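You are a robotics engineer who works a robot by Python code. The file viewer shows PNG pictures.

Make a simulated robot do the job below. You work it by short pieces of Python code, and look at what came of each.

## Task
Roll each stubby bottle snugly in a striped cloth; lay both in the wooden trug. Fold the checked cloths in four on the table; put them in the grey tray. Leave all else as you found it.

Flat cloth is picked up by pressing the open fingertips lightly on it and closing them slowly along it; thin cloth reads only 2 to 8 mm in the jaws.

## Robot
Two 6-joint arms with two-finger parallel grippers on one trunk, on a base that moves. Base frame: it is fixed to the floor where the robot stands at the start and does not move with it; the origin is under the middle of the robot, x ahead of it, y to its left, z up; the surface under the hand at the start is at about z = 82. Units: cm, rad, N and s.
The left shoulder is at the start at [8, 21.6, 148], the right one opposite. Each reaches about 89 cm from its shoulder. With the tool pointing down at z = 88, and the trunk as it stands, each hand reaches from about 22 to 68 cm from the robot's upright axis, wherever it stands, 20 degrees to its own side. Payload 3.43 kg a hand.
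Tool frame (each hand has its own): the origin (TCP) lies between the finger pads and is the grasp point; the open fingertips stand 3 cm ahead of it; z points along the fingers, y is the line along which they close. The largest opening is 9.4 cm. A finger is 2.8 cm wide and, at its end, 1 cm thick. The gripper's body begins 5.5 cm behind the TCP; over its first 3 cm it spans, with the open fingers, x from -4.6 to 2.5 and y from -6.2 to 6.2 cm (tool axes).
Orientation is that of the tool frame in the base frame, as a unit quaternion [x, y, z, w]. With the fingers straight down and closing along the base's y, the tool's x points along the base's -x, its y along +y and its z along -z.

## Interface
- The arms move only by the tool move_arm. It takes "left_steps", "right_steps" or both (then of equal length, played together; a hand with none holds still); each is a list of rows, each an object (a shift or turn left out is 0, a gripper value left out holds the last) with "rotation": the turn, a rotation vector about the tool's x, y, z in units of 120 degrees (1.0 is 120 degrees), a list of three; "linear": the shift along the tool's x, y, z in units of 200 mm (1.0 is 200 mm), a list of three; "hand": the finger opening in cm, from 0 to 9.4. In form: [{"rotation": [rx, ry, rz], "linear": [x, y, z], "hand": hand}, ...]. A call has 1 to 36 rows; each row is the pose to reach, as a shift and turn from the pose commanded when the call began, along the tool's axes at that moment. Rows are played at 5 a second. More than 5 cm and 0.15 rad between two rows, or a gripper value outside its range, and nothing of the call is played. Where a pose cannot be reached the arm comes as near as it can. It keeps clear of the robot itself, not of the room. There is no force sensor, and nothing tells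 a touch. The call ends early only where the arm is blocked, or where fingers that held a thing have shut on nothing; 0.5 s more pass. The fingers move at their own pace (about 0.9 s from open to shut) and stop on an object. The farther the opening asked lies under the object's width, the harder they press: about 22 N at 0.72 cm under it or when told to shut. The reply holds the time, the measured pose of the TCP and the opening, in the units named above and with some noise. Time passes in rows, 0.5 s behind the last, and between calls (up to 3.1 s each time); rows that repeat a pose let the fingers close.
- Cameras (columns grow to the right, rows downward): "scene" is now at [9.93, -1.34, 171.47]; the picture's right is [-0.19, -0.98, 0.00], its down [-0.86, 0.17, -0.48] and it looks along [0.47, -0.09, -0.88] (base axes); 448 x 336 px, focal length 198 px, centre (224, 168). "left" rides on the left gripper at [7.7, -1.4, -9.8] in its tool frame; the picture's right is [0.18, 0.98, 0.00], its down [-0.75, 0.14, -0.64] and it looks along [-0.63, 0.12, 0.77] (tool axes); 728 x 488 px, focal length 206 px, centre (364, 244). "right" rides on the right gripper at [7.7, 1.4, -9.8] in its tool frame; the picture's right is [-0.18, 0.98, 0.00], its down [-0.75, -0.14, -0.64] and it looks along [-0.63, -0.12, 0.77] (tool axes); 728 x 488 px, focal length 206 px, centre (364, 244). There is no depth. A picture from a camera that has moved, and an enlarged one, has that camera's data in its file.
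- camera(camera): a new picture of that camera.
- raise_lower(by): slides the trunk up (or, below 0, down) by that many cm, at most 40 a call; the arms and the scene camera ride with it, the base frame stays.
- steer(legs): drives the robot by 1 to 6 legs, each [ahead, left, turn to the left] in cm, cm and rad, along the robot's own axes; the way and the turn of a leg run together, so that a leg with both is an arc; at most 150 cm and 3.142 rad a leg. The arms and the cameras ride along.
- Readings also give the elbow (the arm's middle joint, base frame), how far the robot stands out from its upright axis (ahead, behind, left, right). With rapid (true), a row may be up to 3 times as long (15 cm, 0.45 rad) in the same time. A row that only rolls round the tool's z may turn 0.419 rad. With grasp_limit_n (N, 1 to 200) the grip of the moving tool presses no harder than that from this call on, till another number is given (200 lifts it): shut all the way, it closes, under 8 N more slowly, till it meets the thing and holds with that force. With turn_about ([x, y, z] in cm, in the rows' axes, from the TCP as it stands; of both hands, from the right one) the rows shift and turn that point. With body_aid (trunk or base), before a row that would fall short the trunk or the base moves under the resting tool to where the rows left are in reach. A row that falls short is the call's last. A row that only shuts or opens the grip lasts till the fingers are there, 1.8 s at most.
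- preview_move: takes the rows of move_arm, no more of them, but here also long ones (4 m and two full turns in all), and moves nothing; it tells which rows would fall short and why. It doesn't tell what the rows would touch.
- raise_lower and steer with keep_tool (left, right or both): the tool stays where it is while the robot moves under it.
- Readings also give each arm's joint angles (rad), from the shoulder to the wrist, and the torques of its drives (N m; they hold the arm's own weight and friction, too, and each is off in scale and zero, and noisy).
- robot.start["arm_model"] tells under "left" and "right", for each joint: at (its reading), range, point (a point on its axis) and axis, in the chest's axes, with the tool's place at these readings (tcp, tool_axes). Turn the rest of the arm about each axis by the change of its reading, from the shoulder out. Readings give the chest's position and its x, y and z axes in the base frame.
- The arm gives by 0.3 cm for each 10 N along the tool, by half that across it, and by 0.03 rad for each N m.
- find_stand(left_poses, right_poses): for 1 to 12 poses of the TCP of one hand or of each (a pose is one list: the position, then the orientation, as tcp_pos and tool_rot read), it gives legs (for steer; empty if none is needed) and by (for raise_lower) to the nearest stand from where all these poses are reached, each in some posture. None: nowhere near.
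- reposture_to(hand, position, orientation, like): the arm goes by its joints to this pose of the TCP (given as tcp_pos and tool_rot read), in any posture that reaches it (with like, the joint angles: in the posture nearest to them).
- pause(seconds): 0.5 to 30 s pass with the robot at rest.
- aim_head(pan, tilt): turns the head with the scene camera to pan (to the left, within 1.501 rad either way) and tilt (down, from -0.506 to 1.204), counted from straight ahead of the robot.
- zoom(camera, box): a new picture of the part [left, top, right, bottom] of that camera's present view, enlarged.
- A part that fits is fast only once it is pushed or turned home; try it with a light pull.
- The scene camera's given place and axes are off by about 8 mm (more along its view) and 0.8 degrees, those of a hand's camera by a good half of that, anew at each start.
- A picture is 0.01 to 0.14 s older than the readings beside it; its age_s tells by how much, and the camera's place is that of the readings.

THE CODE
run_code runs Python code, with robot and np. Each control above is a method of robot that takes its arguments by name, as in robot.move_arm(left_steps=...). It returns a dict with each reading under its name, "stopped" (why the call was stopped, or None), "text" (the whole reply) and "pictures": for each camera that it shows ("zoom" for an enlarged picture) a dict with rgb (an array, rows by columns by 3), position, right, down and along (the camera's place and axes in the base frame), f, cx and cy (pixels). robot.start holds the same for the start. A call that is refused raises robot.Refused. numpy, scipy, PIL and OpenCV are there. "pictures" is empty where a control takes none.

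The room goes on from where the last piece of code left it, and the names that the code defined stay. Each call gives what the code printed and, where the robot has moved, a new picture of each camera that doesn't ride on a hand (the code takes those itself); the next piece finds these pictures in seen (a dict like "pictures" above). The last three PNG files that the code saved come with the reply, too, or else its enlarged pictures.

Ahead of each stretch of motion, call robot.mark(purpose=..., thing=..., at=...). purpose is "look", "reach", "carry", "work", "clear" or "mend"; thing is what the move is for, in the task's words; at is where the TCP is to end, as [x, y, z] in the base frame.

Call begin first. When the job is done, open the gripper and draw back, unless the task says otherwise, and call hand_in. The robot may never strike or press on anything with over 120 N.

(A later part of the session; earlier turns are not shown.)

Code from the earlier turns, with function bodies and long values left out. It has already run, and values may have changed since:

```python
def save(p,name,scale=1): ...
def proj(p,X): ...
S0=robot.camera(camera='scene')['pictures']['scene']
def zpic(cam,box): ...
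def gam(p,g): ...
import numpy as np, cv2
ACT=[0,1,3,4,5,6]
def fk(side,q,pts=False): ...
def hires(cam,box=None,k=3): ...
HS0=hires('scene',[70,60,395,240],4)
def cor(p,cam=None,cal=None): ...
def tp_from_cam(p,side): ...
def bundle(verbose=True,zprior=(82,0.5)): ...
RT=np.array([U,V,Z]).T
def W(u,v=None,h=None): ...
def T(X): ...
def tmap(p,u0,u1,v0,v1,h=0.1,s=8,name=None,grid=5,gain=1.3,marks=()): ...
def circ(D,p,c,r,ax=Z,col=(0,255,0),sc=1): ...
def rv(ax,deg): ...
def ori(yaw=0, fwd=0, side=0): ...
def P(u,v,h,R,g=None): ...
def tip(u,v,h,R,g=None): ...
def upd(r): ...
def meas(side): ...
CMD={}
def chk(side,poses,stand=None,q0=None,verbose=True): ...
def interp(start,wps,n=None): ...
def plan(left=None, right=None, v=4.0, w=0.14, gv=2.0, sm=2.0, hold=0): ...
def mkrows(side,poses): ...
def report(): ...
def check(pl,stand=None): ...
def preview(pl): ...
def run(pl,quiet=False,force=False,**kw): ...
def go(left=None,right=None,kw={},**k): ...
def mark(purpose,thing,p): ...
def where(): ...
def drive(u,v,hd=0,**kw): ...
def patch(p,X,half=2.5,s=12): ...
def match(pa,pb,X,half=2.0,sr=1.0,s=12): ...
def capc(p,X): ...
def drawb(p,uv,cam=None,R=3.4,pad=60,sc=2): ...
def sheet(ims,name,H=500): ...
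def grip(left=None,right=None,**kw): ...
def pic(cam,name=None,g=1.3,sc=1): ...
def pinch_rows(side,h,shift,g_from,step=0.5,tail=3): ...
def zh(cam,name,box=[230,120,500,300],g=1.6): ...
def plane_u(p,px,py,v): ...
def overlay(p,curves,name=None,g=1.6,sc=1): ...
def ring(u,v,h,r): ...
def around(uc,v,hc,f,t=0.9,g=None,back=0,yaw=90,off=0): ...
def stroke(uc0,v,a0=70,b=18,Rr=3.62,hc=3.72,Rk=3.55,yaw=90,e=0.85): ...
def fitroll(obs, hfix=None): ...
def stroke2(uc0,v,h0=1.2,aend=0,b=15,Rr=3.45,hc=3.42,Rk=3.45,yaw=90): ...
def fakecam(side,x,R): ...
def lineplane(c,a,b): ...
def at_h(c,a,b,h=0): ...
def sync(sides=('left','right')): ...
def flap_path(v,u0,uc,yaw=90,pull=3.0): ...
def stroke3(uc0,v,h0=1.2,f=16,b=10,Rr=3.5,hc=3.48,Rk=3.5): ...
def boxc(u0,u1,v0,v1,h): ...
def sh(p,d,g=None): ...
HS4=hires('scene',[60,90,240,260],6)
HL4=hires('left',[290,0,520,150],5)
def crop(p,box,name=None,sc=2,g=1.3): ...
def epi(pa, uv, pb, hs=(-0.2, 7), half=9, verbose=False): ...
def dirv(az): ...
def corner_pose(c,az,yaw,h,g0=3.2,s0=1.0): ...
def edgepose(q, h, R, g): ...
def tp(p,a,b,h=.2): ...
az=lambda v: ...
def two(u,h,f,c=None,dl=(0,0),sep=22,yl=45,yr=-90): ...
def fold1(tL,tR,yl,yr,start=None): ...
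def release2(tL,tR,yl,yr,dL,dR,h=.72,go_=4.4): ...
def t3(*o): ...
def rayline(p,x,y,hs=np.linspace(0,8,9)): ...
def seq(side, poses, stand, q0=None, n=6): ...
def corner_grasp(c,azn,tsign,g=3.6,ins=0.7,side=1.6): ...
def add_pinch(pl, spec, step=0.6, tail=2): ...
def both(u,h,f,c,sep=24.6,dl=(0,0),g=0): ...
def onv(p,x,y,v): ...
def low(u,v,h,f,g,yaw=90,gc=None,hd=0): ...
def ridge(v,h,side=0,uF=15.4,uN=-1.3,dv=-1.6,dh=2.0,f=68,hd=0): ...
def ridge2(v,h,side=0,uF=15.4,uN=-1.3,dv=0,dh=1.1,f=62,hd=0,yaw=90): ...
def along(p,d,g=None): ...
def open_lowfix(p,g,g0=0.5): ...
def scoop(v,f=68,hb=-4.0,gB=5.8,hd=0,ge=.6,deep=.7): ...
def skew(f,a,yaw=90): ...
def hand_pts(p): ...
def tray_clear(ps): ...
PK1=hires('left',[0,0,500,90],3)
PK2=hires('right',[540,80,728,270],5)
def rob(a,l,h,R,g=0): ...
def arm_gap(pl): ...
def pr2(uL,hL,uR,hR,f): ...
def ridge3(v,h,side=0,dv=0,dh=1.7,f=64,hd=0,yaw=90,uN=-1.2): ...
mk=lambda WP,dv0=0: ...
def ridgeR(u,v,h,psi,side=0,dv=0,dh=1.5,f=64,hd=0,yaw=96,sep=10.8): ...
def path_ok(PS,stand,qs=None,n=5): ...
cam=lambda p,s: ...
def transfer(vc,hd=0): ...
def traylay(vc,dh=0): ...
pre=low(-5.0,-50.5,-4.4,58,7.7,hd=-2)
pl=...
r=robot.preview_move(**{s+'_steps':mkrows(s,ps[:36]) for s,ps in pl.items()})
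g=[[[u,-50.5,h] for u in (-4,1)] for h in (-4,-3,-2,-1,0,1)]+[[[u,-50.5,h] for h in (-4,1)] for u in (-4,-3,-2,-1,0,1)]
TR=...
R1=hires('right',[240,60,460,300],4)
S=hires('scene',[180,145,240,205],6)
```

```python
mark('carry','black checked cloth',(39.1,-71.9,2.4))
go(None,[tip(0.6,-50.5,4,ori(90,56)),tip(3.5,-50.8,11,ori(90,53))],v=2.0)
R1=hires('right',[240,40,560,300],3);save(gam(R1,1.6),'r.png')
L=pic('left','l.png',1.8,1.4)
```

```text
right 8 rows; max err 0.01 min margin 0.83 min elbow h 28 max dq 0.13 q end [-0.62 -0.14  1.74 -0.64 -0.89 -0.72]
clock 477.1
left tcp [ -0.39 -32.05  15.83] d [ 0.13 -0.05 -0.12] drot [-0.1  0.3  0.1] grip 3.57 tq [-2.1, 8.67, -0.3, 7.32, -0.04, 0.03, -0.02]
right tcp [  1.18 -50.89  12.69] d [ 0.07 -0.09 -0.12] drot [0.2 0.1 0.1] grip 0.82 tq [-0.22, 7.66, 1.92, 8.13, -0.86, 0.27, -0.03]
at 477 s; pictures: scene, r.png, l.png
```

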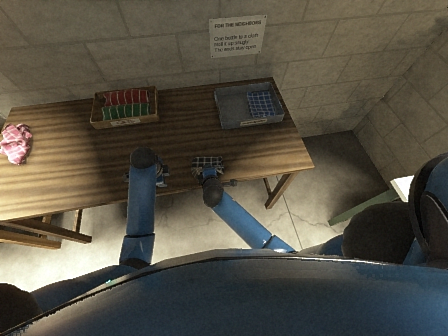

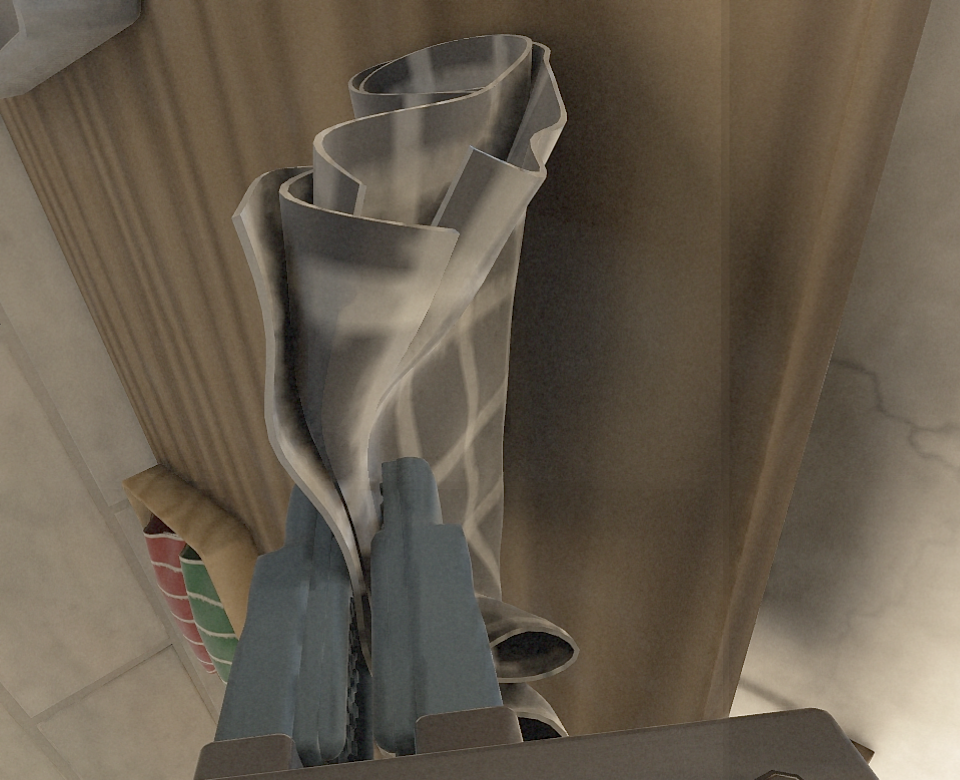

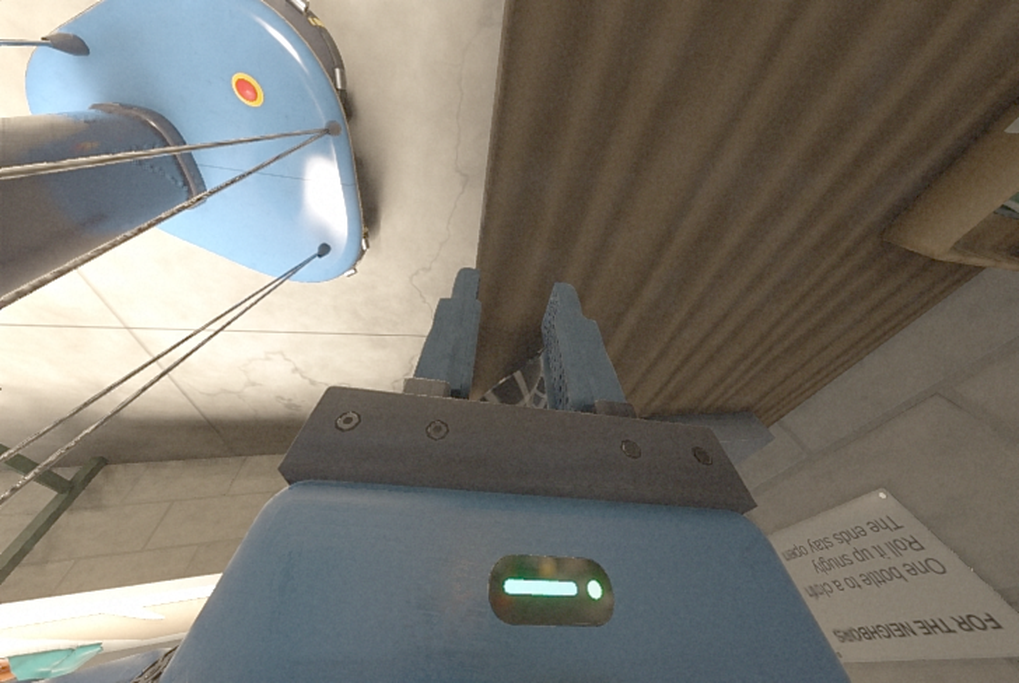

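```python
go(None,[tip(9,-52,19.5,ori(90,51)),tip(16,-57,26,ori(90,50)),tip(30,-66.8,26.5,ori(90,50))],v=[2.2,2.4,2.8])
drive(-29.5,-52,0)
R_=pic('right','r.png',1.7,1.4)
L=pic('left','l.png',1.8,1.4)
S=hires('scene',[200,90,300,180],5);save(gam(S,1.5),'s.png',2);report()
```

```text
right 18 rows; max err 0.01 min margin 0.67 min elbow h 28 max dq 0.09 q end [-0.03  0.51  1.4  -0.03 -1.04 -1.53]
clock 481.6
left tcp [ -0.37 -32.05  15.82] d [ 0.15 -0.05 -0.13] drot [-0.1  0.3  0.1] grip 3.57 tq [-2.13, 8.73, -0.48, 7.17, -0.03, 0.06, 0.03]
right tcp [ 27.82 -66.92  28.25] d [ 0.12 -0.12 -0.18] drot [ 0.1 -0.   0. ] grip 0.82 tq [-0.09, 21.22, 1.97, 8.28, -0.13, 0.51, -0.06]
stopped None now [-29.81 -51.87 145.95   0.  ] [79.0, 38.0, 35.0, 34.0]
left tcp [ 17.93 -36.97  15.87] d [-0.04  0.04 -0.07] drot [0. 0. 0.] grip 3.57 tq [-2.07, 8.39, -0.8, 8.05, -0.01, 0.15, 0.02]
right tcp [ 46.07 -71.8   28.34] d [-0.04  0.   -0.07] drot [0. 0. 0.] grip 0.82 tq [-0.16, 21.17, 2.0, 8.19, -0.2, 0.51, -0.06]
at 485 s; pictures: scene, r.png, l.png, s.png
```

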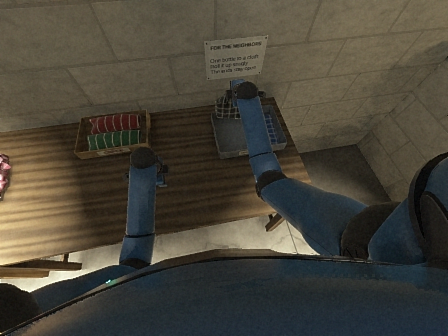

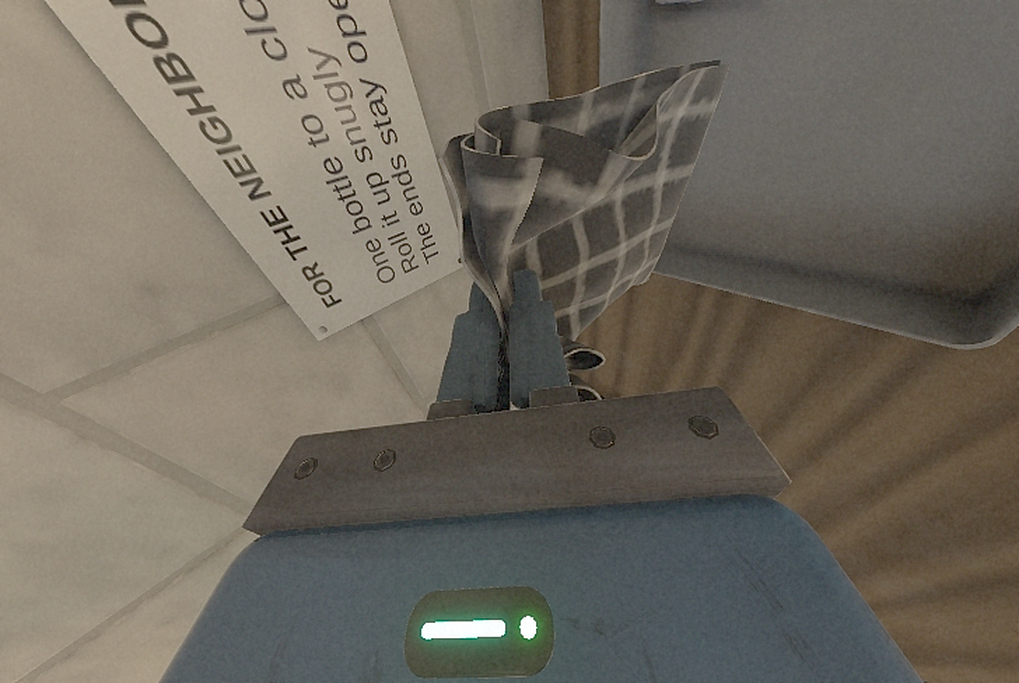

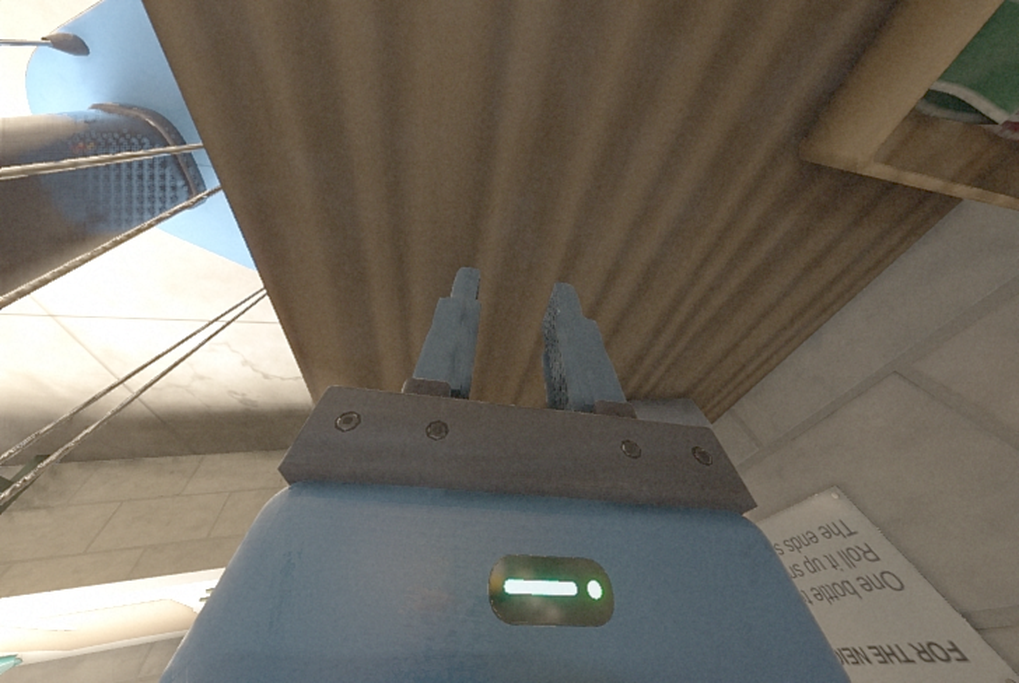

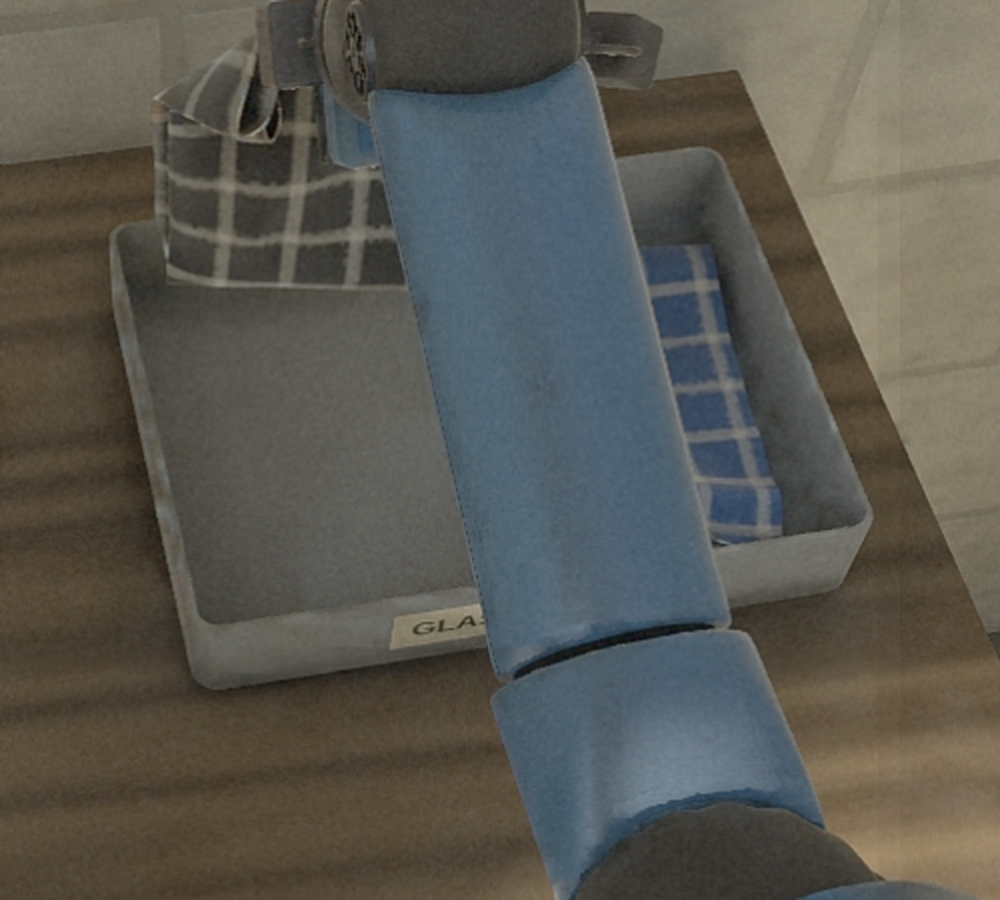

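```python
print(t3((S,168/2,277/2),(R_,645/1.4,282/1.4)))
for h in (7,8,9): print(h,tp(R_,722/1.4,63/1.4,h).round(1),tp(R_,645/1.4,282/1.4,h).round(1),tp(S,168/2,277/2,h).round(1),tp(S,400/2,289/2,h).round(1))
```

```text
(array([ 49.3, -64.8,  11.4]), [0.14, 0.14])
7 [ 48.5 -78.2   7. ] [ 51.7 -61.8   7. ] [ 53.1 -65.4   7. ] [ 50.1 -77.4   7. ]
8 [ 48.1 -78.2   8. ] [ 51.2 -62.4   8. ] [ 52.2 -65.3   8. ] [ 49.2 -77.1   8. ]
9 [ 47.7 -78.2   9. ] [ 50.6 -63.1   9. ] [ 51.3 -65.1   9. ] [ 48.3 -76.8   9. ]
at 485 s; pictures: none, as the robot has not moved
```

```python
TL=traylay(-72.1);TL[0]=tip(53.5,-72.1,24.5,ori(90,50),0);TL[1]=tip(54.5,-72.1,19,ori(90,50),0)
pl=plan(None,TL,v=[2.2,2,2,2,2,1.6,1.2]);print(tray_clear(pl['right']))
run(pl)
R1=hires('right',[200,0,600,330],2.5);save(gam(R1,1.6),'r.png')
S=hires('scene',[200,90,300,180],5);save(gam(S,1.5),'s.png',2)
```

```text
1.09
right 20 rows; max err 0.01 min margin 0.77 min elbow h 32 max dq 0.13 q end [-0.03  0.37  0.97 -0.03 -0.7  -1.53]
clock 492.7
left tcp [ 18.07 -37.03  15.83] d [ 0.1  -0.02 -0.11] drot [0. 0. 0.] grip 3.57 tq [-2.17, 8.68, -0.27, 7.56, -0.01, 0.04, 0.02]
right tcp [ 37.37 -72.15   4.58] d [ 0.07 -0.05 -0.22] drot [-0.   0.2 -0. ] grip 0.82 tq [-0.24, 17.87, 1.87, 7.19, -0.2, 0.39, -0.04]
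at 493 s; pictures: scene, r.png, s.png
```

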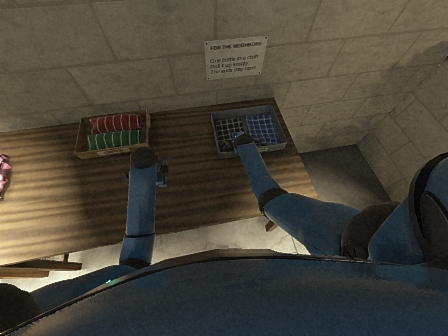

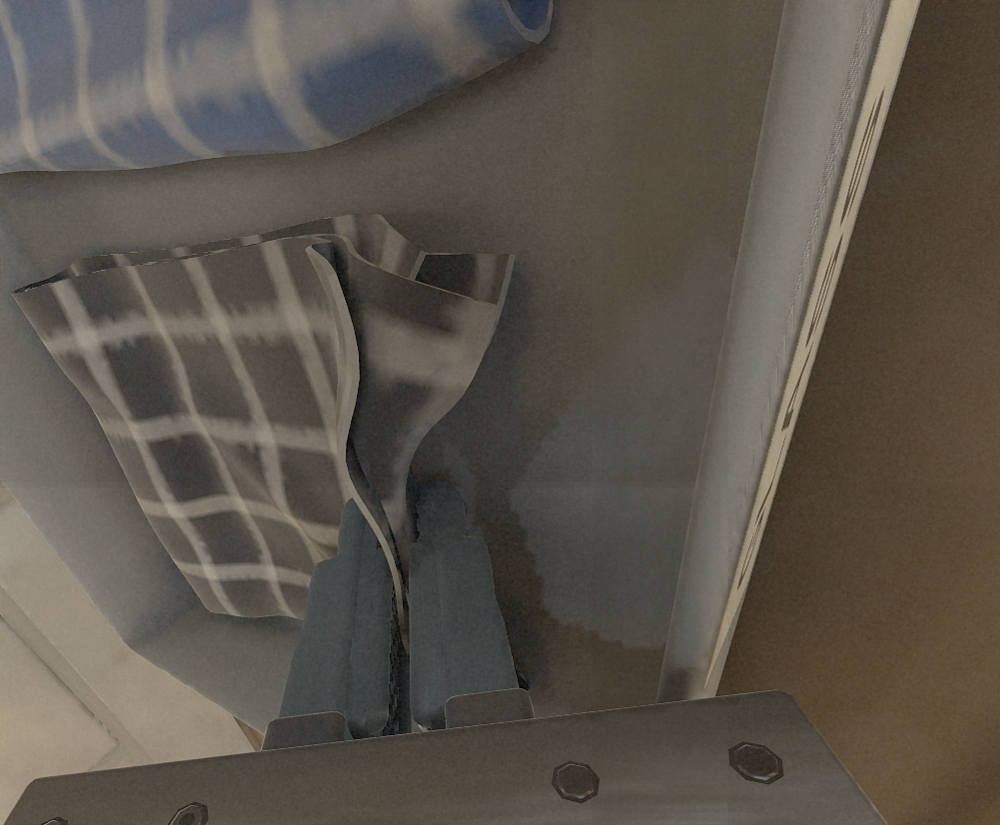

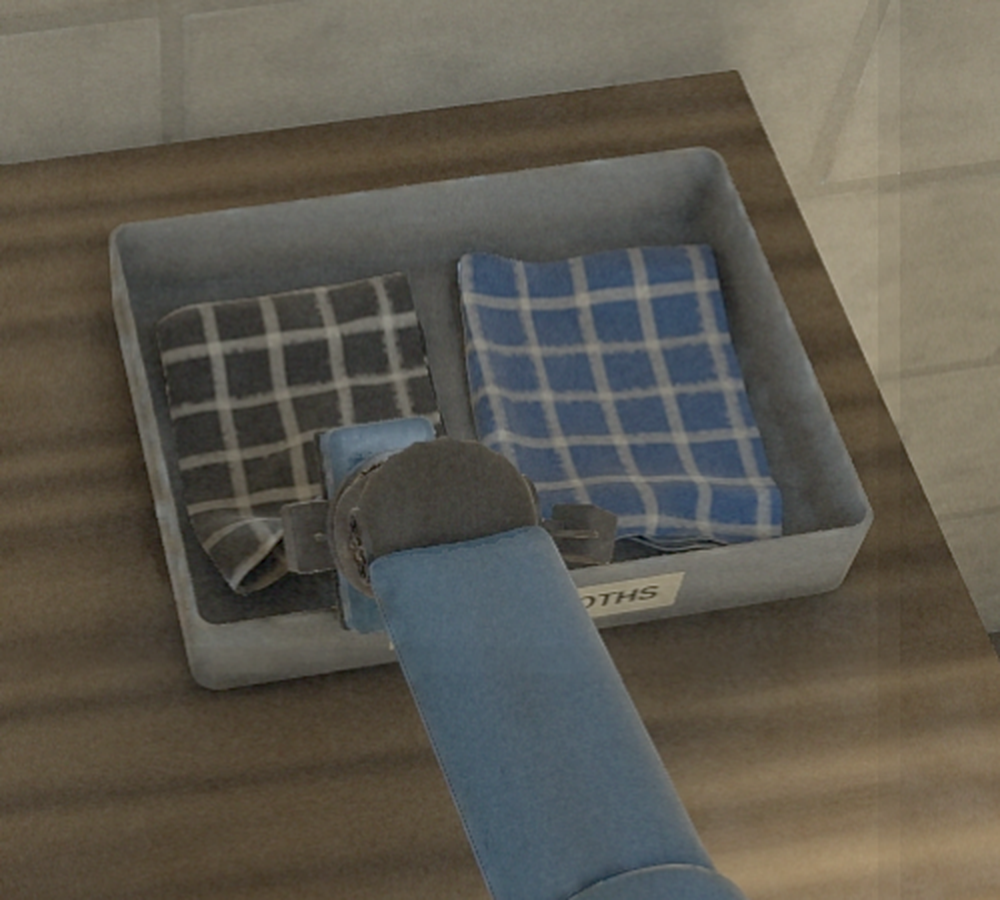

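```python
p0=CMD['right'];p1=open_lowfix(p0,3.2,.8);p2=along(p1,-3.0);p3=sh(along(p2,-4),[0,0,1]);p4=sh(along(p3,-6),[0,0,3])
pl=plan(None,[p1,p2,p3,p4],v=[1,1.2,2,3],gv=.9,sm=1.2);print(tray_clear(pl['right']))
mark('clear','black checked cloth',p4[0])
run(pl)
R1=hires('right',[150,0,560,330],2.5);save(gam(R1,1.6),'r.png')
S=hires('scene',[200,90,300,180],5);save(gam(S,1.5),'s.png',2)
```

```text
1.08
right 13 rows; max err 0.00 min margin 0.73 min elbow h 29 max dq 0.12 q end [-0.04  0.14  1.78 -0.02 -1.27 -1.54]
clock 495.9
left tcp [ 18.09 -37.03  15.82] d [ 0.12 -0.02 -0.12] drot [0. 0. 0.] grip 3.57 tq [-2.46, 8.12, -0.33, 7.71, -0.05, 0.1, 0.01]
right tcp [ 30.48 -72.16  19.73] d [ 0.05 -0.06 -0.17] drot [-0.  0. -0.] grip 3.16 tq [-0.34, 13.78, 1.88, 7.94, -0.2, 0.3, -0.03]
at 496 s; pictures: scene, r.png, s.png
```

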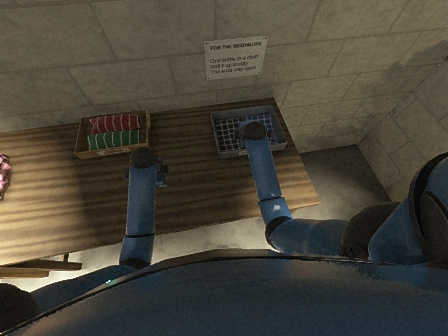

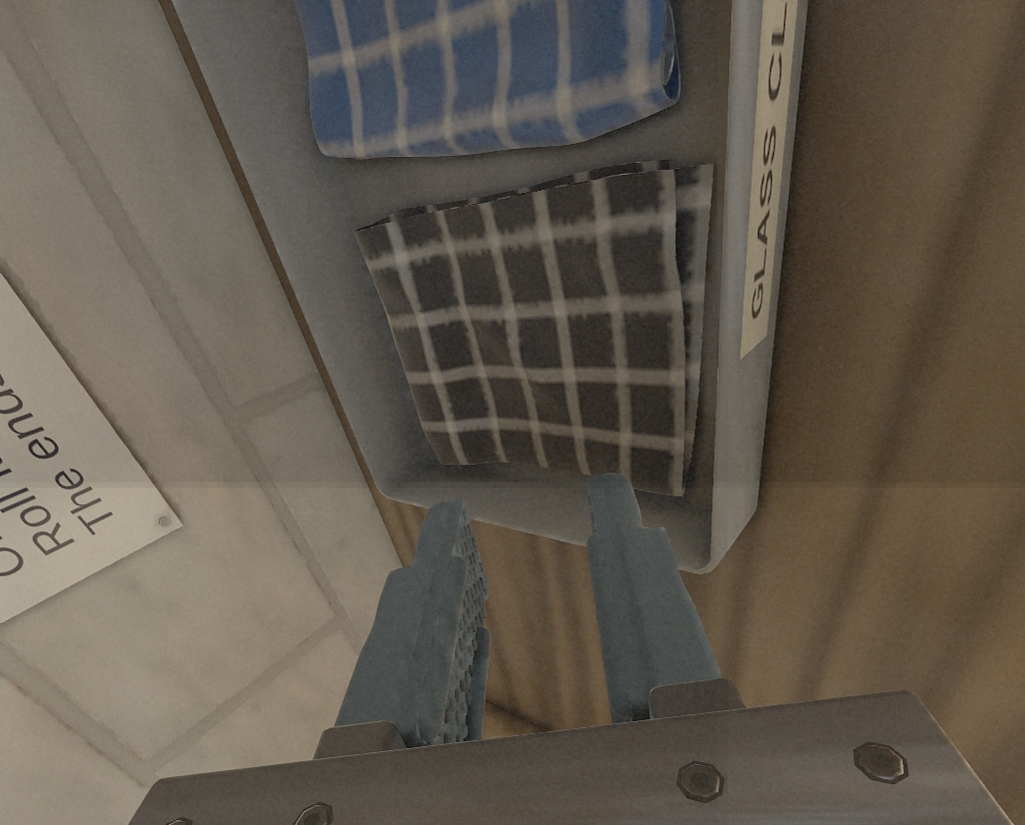

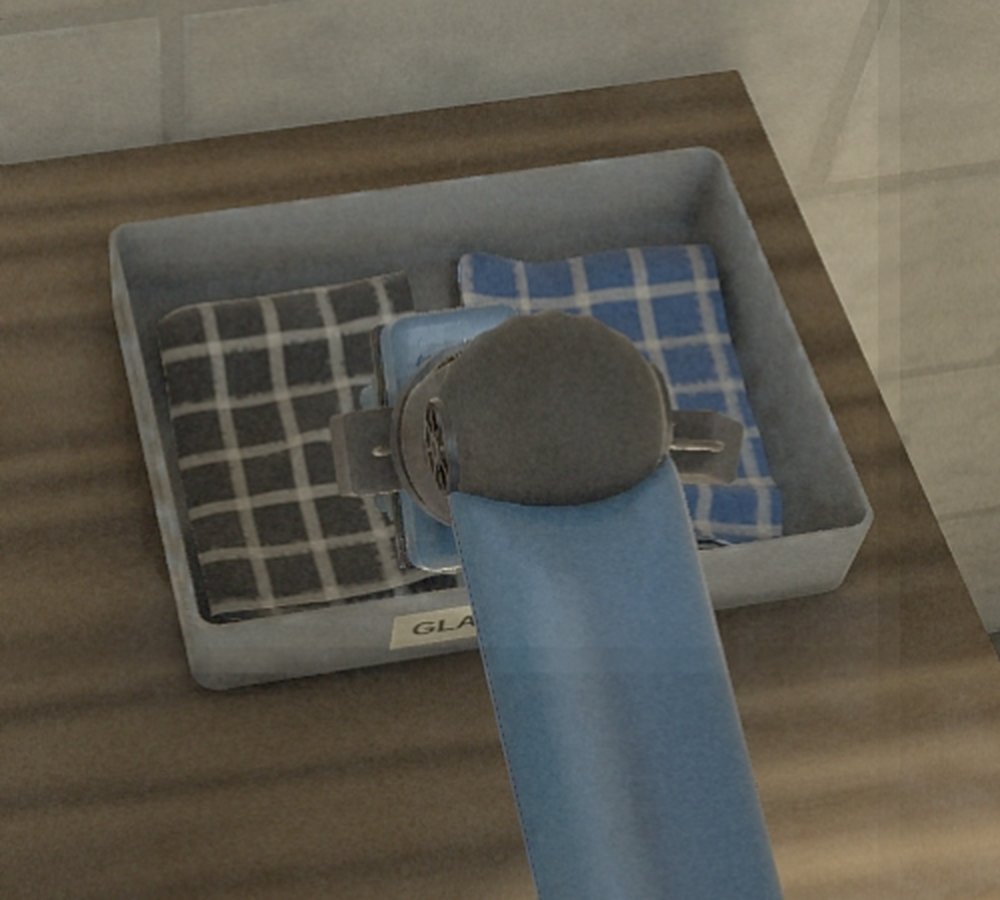

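```python
for n in('PK1','PK2','HS4','HL4','HS0'):
    p=globals()[n];print(n,p['rgb'].shape,T(p['position']).round(1),p['f'])
tmap(PK1,22,60,30,57,1.5,26,'a.png',5,1.3)
tmap(PK2,22,60,30,57,1.5,26,'b.png',5,1.3)
tmap(HS4,22,60,30,57,1.5,26,'c.png',5,1.3)
```

```text
PK1 (270, 1500, 3) [40.8 38.  22.7] 618.3
PK2 (950, 940, 3) [20.9  8.8 19. ] 1030.5
HS4 (1020, 1080, 3) [-18.3   6.2  87.9] 1186.1999999999998
HL4 (750, 1150, 3) [29.9 40.9 40.6] 1030.5
HS0 (720, 1300, 3) [-29.4   2.4  89.8] 790.8
at 496 s; pictures: a.png, b.png, c.png
```

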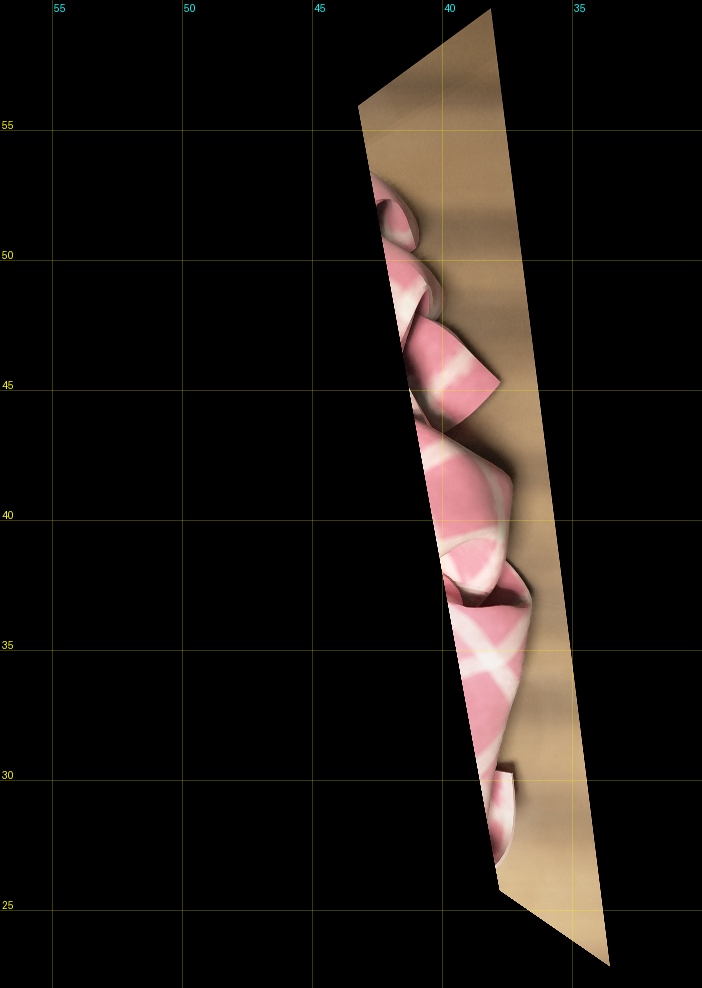

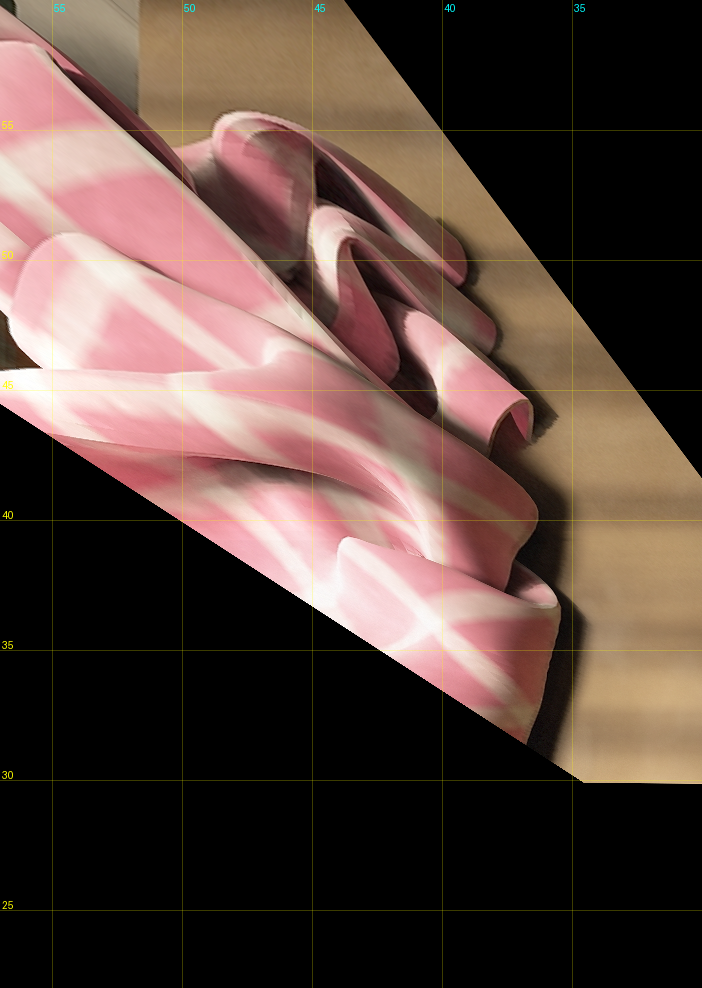

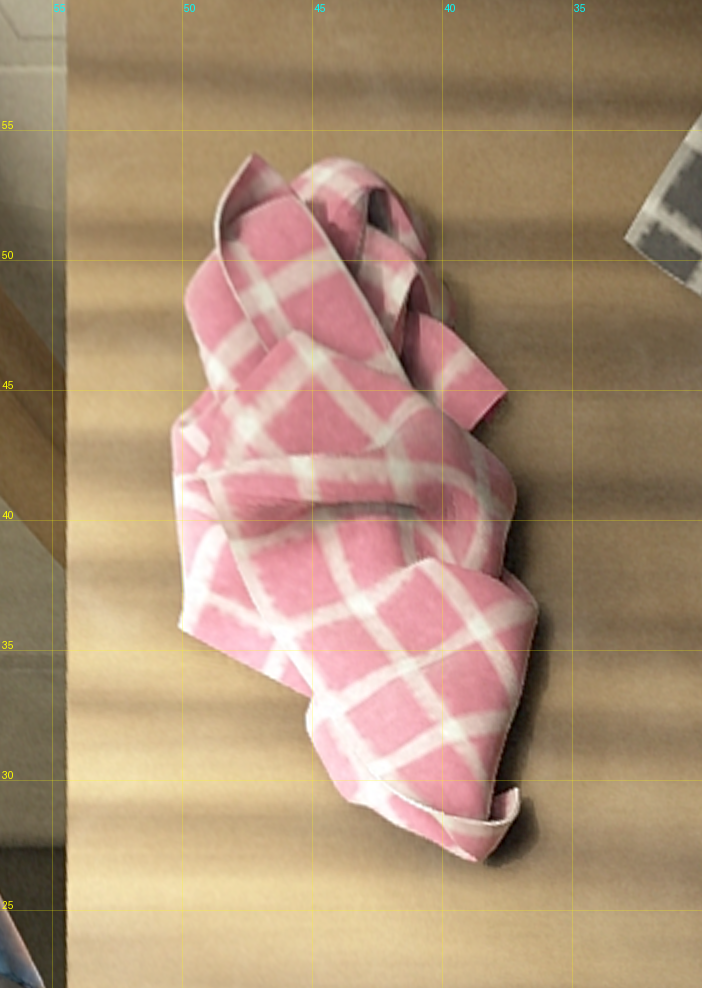

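```python
save(gam(PK2,1.2),'a.png');save(gam(HL4,1.3),'b.png');tmap(HS0,22,60,30,57,1.5,26,'c.png',5,1.2)
```

```text
at 496 s; pictures: a.png, b.png, c.png
```

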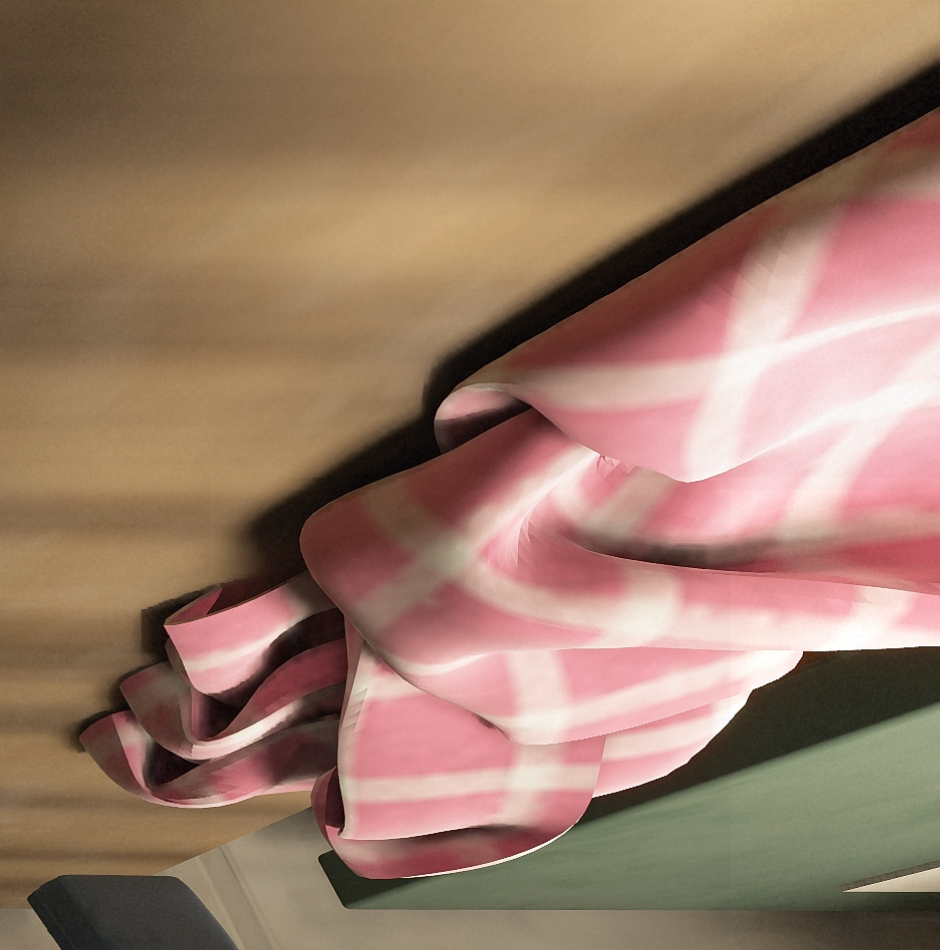

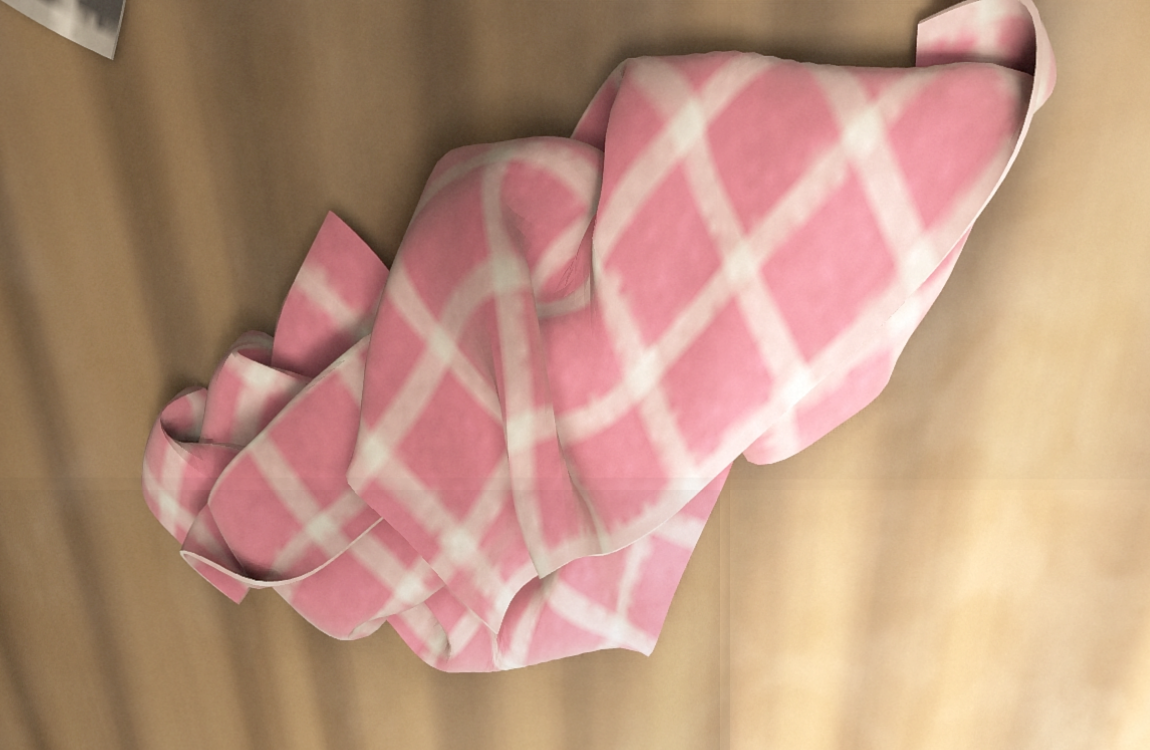

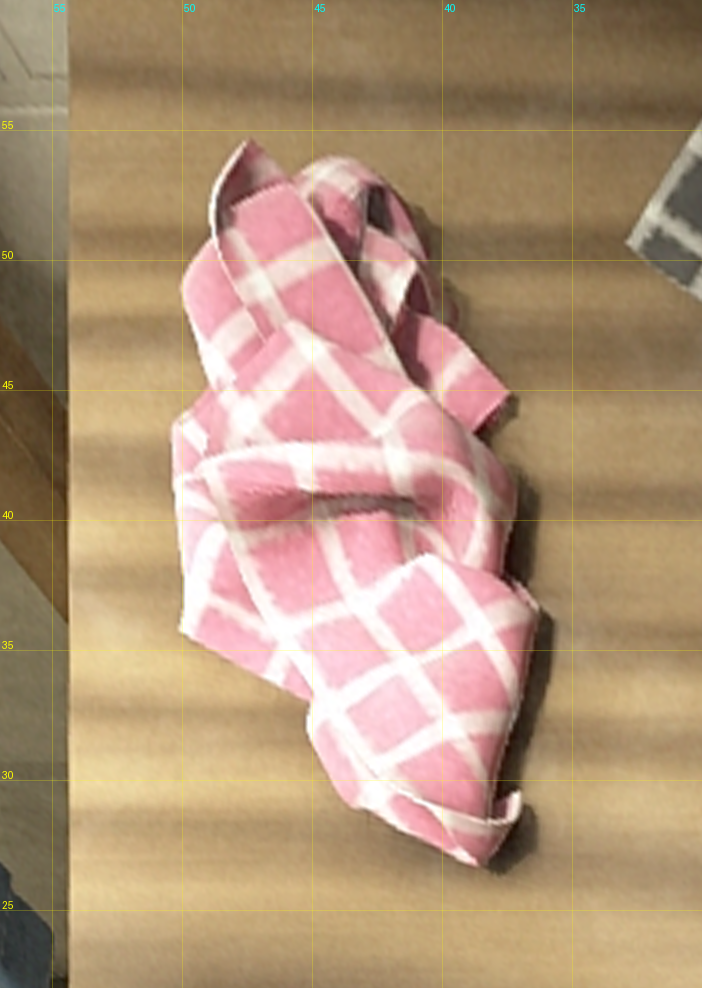

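```python
def mp(p,x,y,u1=60,v1=57,s=26,h=1.5):
    X=W(np.array([u1-y/s,v1-x/s,h]));uv=proj(cor(p),X[None])[0];return (p,uv[0],uv[1])
print('P2',t3((HL4,918,24),mp(HS4,517,790),mp(HS0,517,793),mp(PK1,512,773)))
print('P2 b',t3((HL4,918,24),mp(HS4,517,790)))
print('Q',t3((HL4,497,635),mp(HS4,207,447),mp(HS0,205,450)))
print('P1',t3((HL4,650,656),mp(HS4,179,626),mp(HS0,180,630)))
print('K',t3((HL4,350,485),mp(HS4,296,331),mp(HS0,291,322)))
print('pleat',t3((HL4,541,577),mp(HS4,199,470),mp(HS0,196,468)))
```

```text
P2 (array([30. , 37.4,  0.8]), [0.15, 0.02, 0.04, 0.13])
P2 b (array([30.1, 37.5,  0.6]), [0.02, 0.02])
Q (array([41.3, 48.5,  3.2]), [0.7, 0.45, 0.27])
P1 (array([36.3, 50.6,  0.7]), [0.17, 0.1, 0.08])
K (array([44.7, 44.2,  4.8]), [0.08, 0.08, 0.02])
pleat (array([38.7, 47.1,  5.8]), [0.03, 0.17, 0.16])
at 496 s; pictures: none, as the robot has not moved
```

```python
def gap_at(pL,pR,stand,qL=None,qR=None):
    C=W(stand[0],stand[1],0);C[2]=stand[2];A=RT@rv([0,0,1],stand[3]);sg=[];out=[]
    for s,p,q0 in(('left',pL,qL),('right',pR,qR)):
        o=chk(s,[p,p,p],stand,q0,verbose=False)[-1];q=o[0];_,_,Pp,_=fk(s,q,True)
        pts=[T(C+A@Pp[i]) for i in(1,3,5)]+[p[0]-5.5*p[1][:,2]]
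        sg.append(np.vstack([np.linspace(a,b,12) for a,b in zip(pts[:-1],pts[1:])]));out.append((round(o[1],2),round(float(o[2]),2),q[ACT].round(2),o[3].round(0)))
    return round(float(np.linalg.norm(sg[0][:,None]-sg[1][None],axis=2).min()),1),out
qLs=np.array([0,.5,0,1,0,-1.5,-2.]);qRs=np.array([.5,.5,0,1,0,-1.5,-1.5])
for st in((-19,12.5,133,0),(-19,12.5,133,12),(-19,12.5,129,12),(-28,30,129,0),(-27,28,129,-5)):
    pL=tip(41.5,47.8,3.5,rv([0,0,1],-46)@ori(-90,12),3)
    pR=tip(29,37.6,.6,ori(180,10,10),3)
    print(st,gap_at(pL,pR,st,qLs,qRs))
```

```text
(-19, 12.5, 133, 0) (12.4, [(0.0, 0.25, array([ 0.34,  0.5 ,  1.35,  0.19, -1.76, -2.67]), array([ 8., 41., 21.])), (0.01, 0.58, array([-0.87,  0.61,  1.07, -0.02, -1.43, -2.26]), array([ 4.,  9., 24.]))])
(-19, 12.5, 133, 12) (13.3, [(0.01, 0.35, array([ 0.08,  0.63,  1.13,  0.19, -1.66, -2.64]), array([ 8., 42., 24.])), (0.01, 0.48, array([-0.7 ,  0.46,  1.31, -0.03, -1.53, -2.22]), array([ 5.,  8., 21.]))])
(-19, 12.5, 129, 12) (13.1, [(0.0, 0.24, array([ 0.08,  0.64,  1.23,  0.19, -1.77, -2.62]), array([ 8., 42., 21.])), (0.01, 0.36, array([-0.7 ,  0.48,  1.41, -0.03, -1.65, -2.22]), array([ 6.,  9., 17.]))])
(-28, 30, 129, 0) (17.8, [(0.0, 0.34, array([-0.  ,  0.71,  1.11,  0.15, -1.67, -2.34]), array([ 6., 51., 22.])), (0.0, 0.36, array([-0.51,  0.49,  1.4 ,  0.06, -1.65, -2.6 ]), array([-2., 18., 17.]))])
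(-27, 28, 129, -5) (16.9, [(0.0, 0.26, array([ 0.13,  0.62,  1.27,  0.16, -1.75, -2.38]), array([ 7., 50., 20.])), (0.0, 0.4, array([-0.63,  0.55,  1.3 ,  0.06, -1.61, -2.57]), array([-2., 17., 18.]))])
at 496 s; pictures: none, as the robot has not moved
```

```python
p=pic('scene');Z=hires('scene',[0,140,130,300],5);save(gam(Z,1.4),'a.png',1.3)
tmap(S0,-70,60,-20,130,-81.7,6,'b.png',10,1.3)
tmap(S0,-70,80,-20,130,-2,6,'c.png',10,1.3)
```

```text
Traceback (most recent call last):
  File "code204", line 2, in <module>
    tmap(S0,-70,60,-20,130,-81.7,6,'b.png',10,1.3)
    ~~~~^^^^^^^^^^^^^^^^^^^^^^^^^^^^^^^^^^^^^^^^^^
  File "code9", line 14, in tmap
    p=cor(p);H=int((u1-u0)*s);Wd=int((v1-v0)*s)
  File "code8", line 4, in cor
    cam=cam or p['cam']; c=(cal or CAL)[cam]
               ~^^^^^^^
KeyError: 'cam'
at 496 s; pictures: a.png
```

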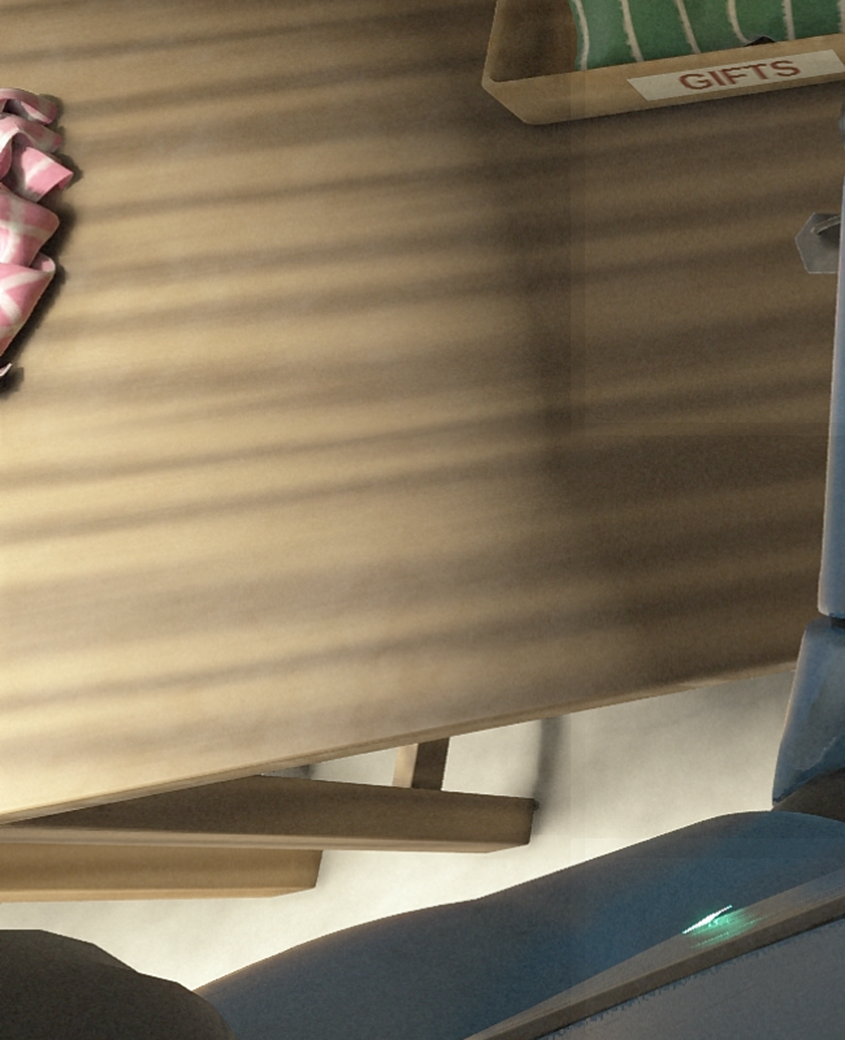

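```python
for x,y in((535,800),(530,843),(488,852),(322,850),(316,886),(270,897)): print(tp(Z,x/1.3,y/1.3,-81.7).round(1))
s0=dict(robot.start['pictures']['scene']);s0['cam']='scene'
for k in('position','right','down','along'): s0[k]=np.array(s0[k])
save(gam(s0,1.3),'a.png',2.6)
print(T(s0['position']))
for x,y in((60,150),(40,180),(20,200)): print(tp(s0,x,y,-2).round(0))
```

```text
Traceback (most recent call last):
  File "code205", line 1, in <module>
    for x,y in((535,800),(530,843),(488,852),(322,850),(316,886),(270,897)): print(tp(Z,x/1.3,y/1.3,-81.7).round(1))
                                                                                   ~~^^^^^^^^^^^^^^^^^^^^^
  File "code63", line 2, in tp
    def tp(p,a,b,h=.2): return T(onz(cor(p),a,b,ZT+h))
                               ~^^^^^^^^^^^^^^^^^^^^^^
  File "code9", line 12, in T
    def T(X): return (np.asarray(X)-O-Z*ZT)@RT
                                      ~^~~
TypeError: unsupported operand type(s) for *: 'dict' and 'float'
at 496 s; pictures: none, as the robot has not moved
```

```python
Zp=Z;Z=np.array([0,0,1.])
import types,builtins,dis
def gl(c):
    s={i.argval for i in dis.get_instructions(c) if i.opname=='LOAD_GLOBAL'}
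    for k in c.co_consts:
        if isinstance(k,types.CodeType): s|=gl(k)
    return s
used={}
for k,f in list(globals().items()):
    if isinstance(f,types.FunctionType) and f.__globals__ is globals():
        for nme in gl(f.__code__):
            if nme in globals() and not callable(globals()[nme]) and not isinstance(globals()[nme],types.ModuleType): used.setdefault(nme,[]).append(k)
for k,v_ in used.items(): print(k,type(globals()[k]).__name__,v_[:5])
print(T(W(1,2,3)))
for x,y in((535,800),(530,843),(488,852),(322,850),(316,886),(270,897)): print(tp(Zp,x/1.3,y/1.3,-81.7).round(1))
s0=dict(robot.start['pictures']['scene']);s0['cam']='scene'
for k in('position','right','down','along'): s0[k]=np.array(s0[k])
save(gam(s0,1.3),'a.png',2.6)
print(T(s0['position']))
```

```text
robot Robot ['zm', 'zpic', 'hires', 'preview', 'run']
AM dict ['fk', 'ik', 'chk']
ACT list ['ik', 'chk', 'check', 'seq', 'path_ok']
SZ dict ['hires']
CAL dict ['cor', 'bundle']
TP dict ['tp_from_cam']
TOBS list ['bundle']
PTS dict ['bundle']
U ndarray ['W', 'patch', 'match']
V ndarray ['W', 'patch', 'match']
O ndarray ['W', 'T']
ZT float ['W', 'T', 'epi', 'tp']
RT ndarray ['W', 'T', 'meas', 'chk', 'plane_u']
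Z ndarray ['W', 'T']
d2r float ['rv', 'report', 'where', 'drive', 'flap_path']
DOWN ndarray ['ori']
STATE dict ['upd', 'meas', 'chk', 'report', 'run']
CMD dict ['sync', 'plan', 'mkrows', 'report', 'run']
TH float ['where']
HL1 dict ['fakecam']
HR1 dict ['fakecam']
d ndarray ['edgepose']
c1 int ['two']
vR float ['pr2']
vL float ['pr2']
uF float ['ridge3']
st tuple ['at']
Rz ndarray ['at']
[1. 2. 3.]
[  8.3  47.7 -81.7]
[  3.7  47.6 -81.7]
[  3.7  52.2 -81.7]
[  7.5  70.7 -81.7]
[  3.8  70.6 -81.7]
[  3.6  75.4 -81.7]
[-29.44   2.4   89.77]
at 496 s; pictures: a.png
```

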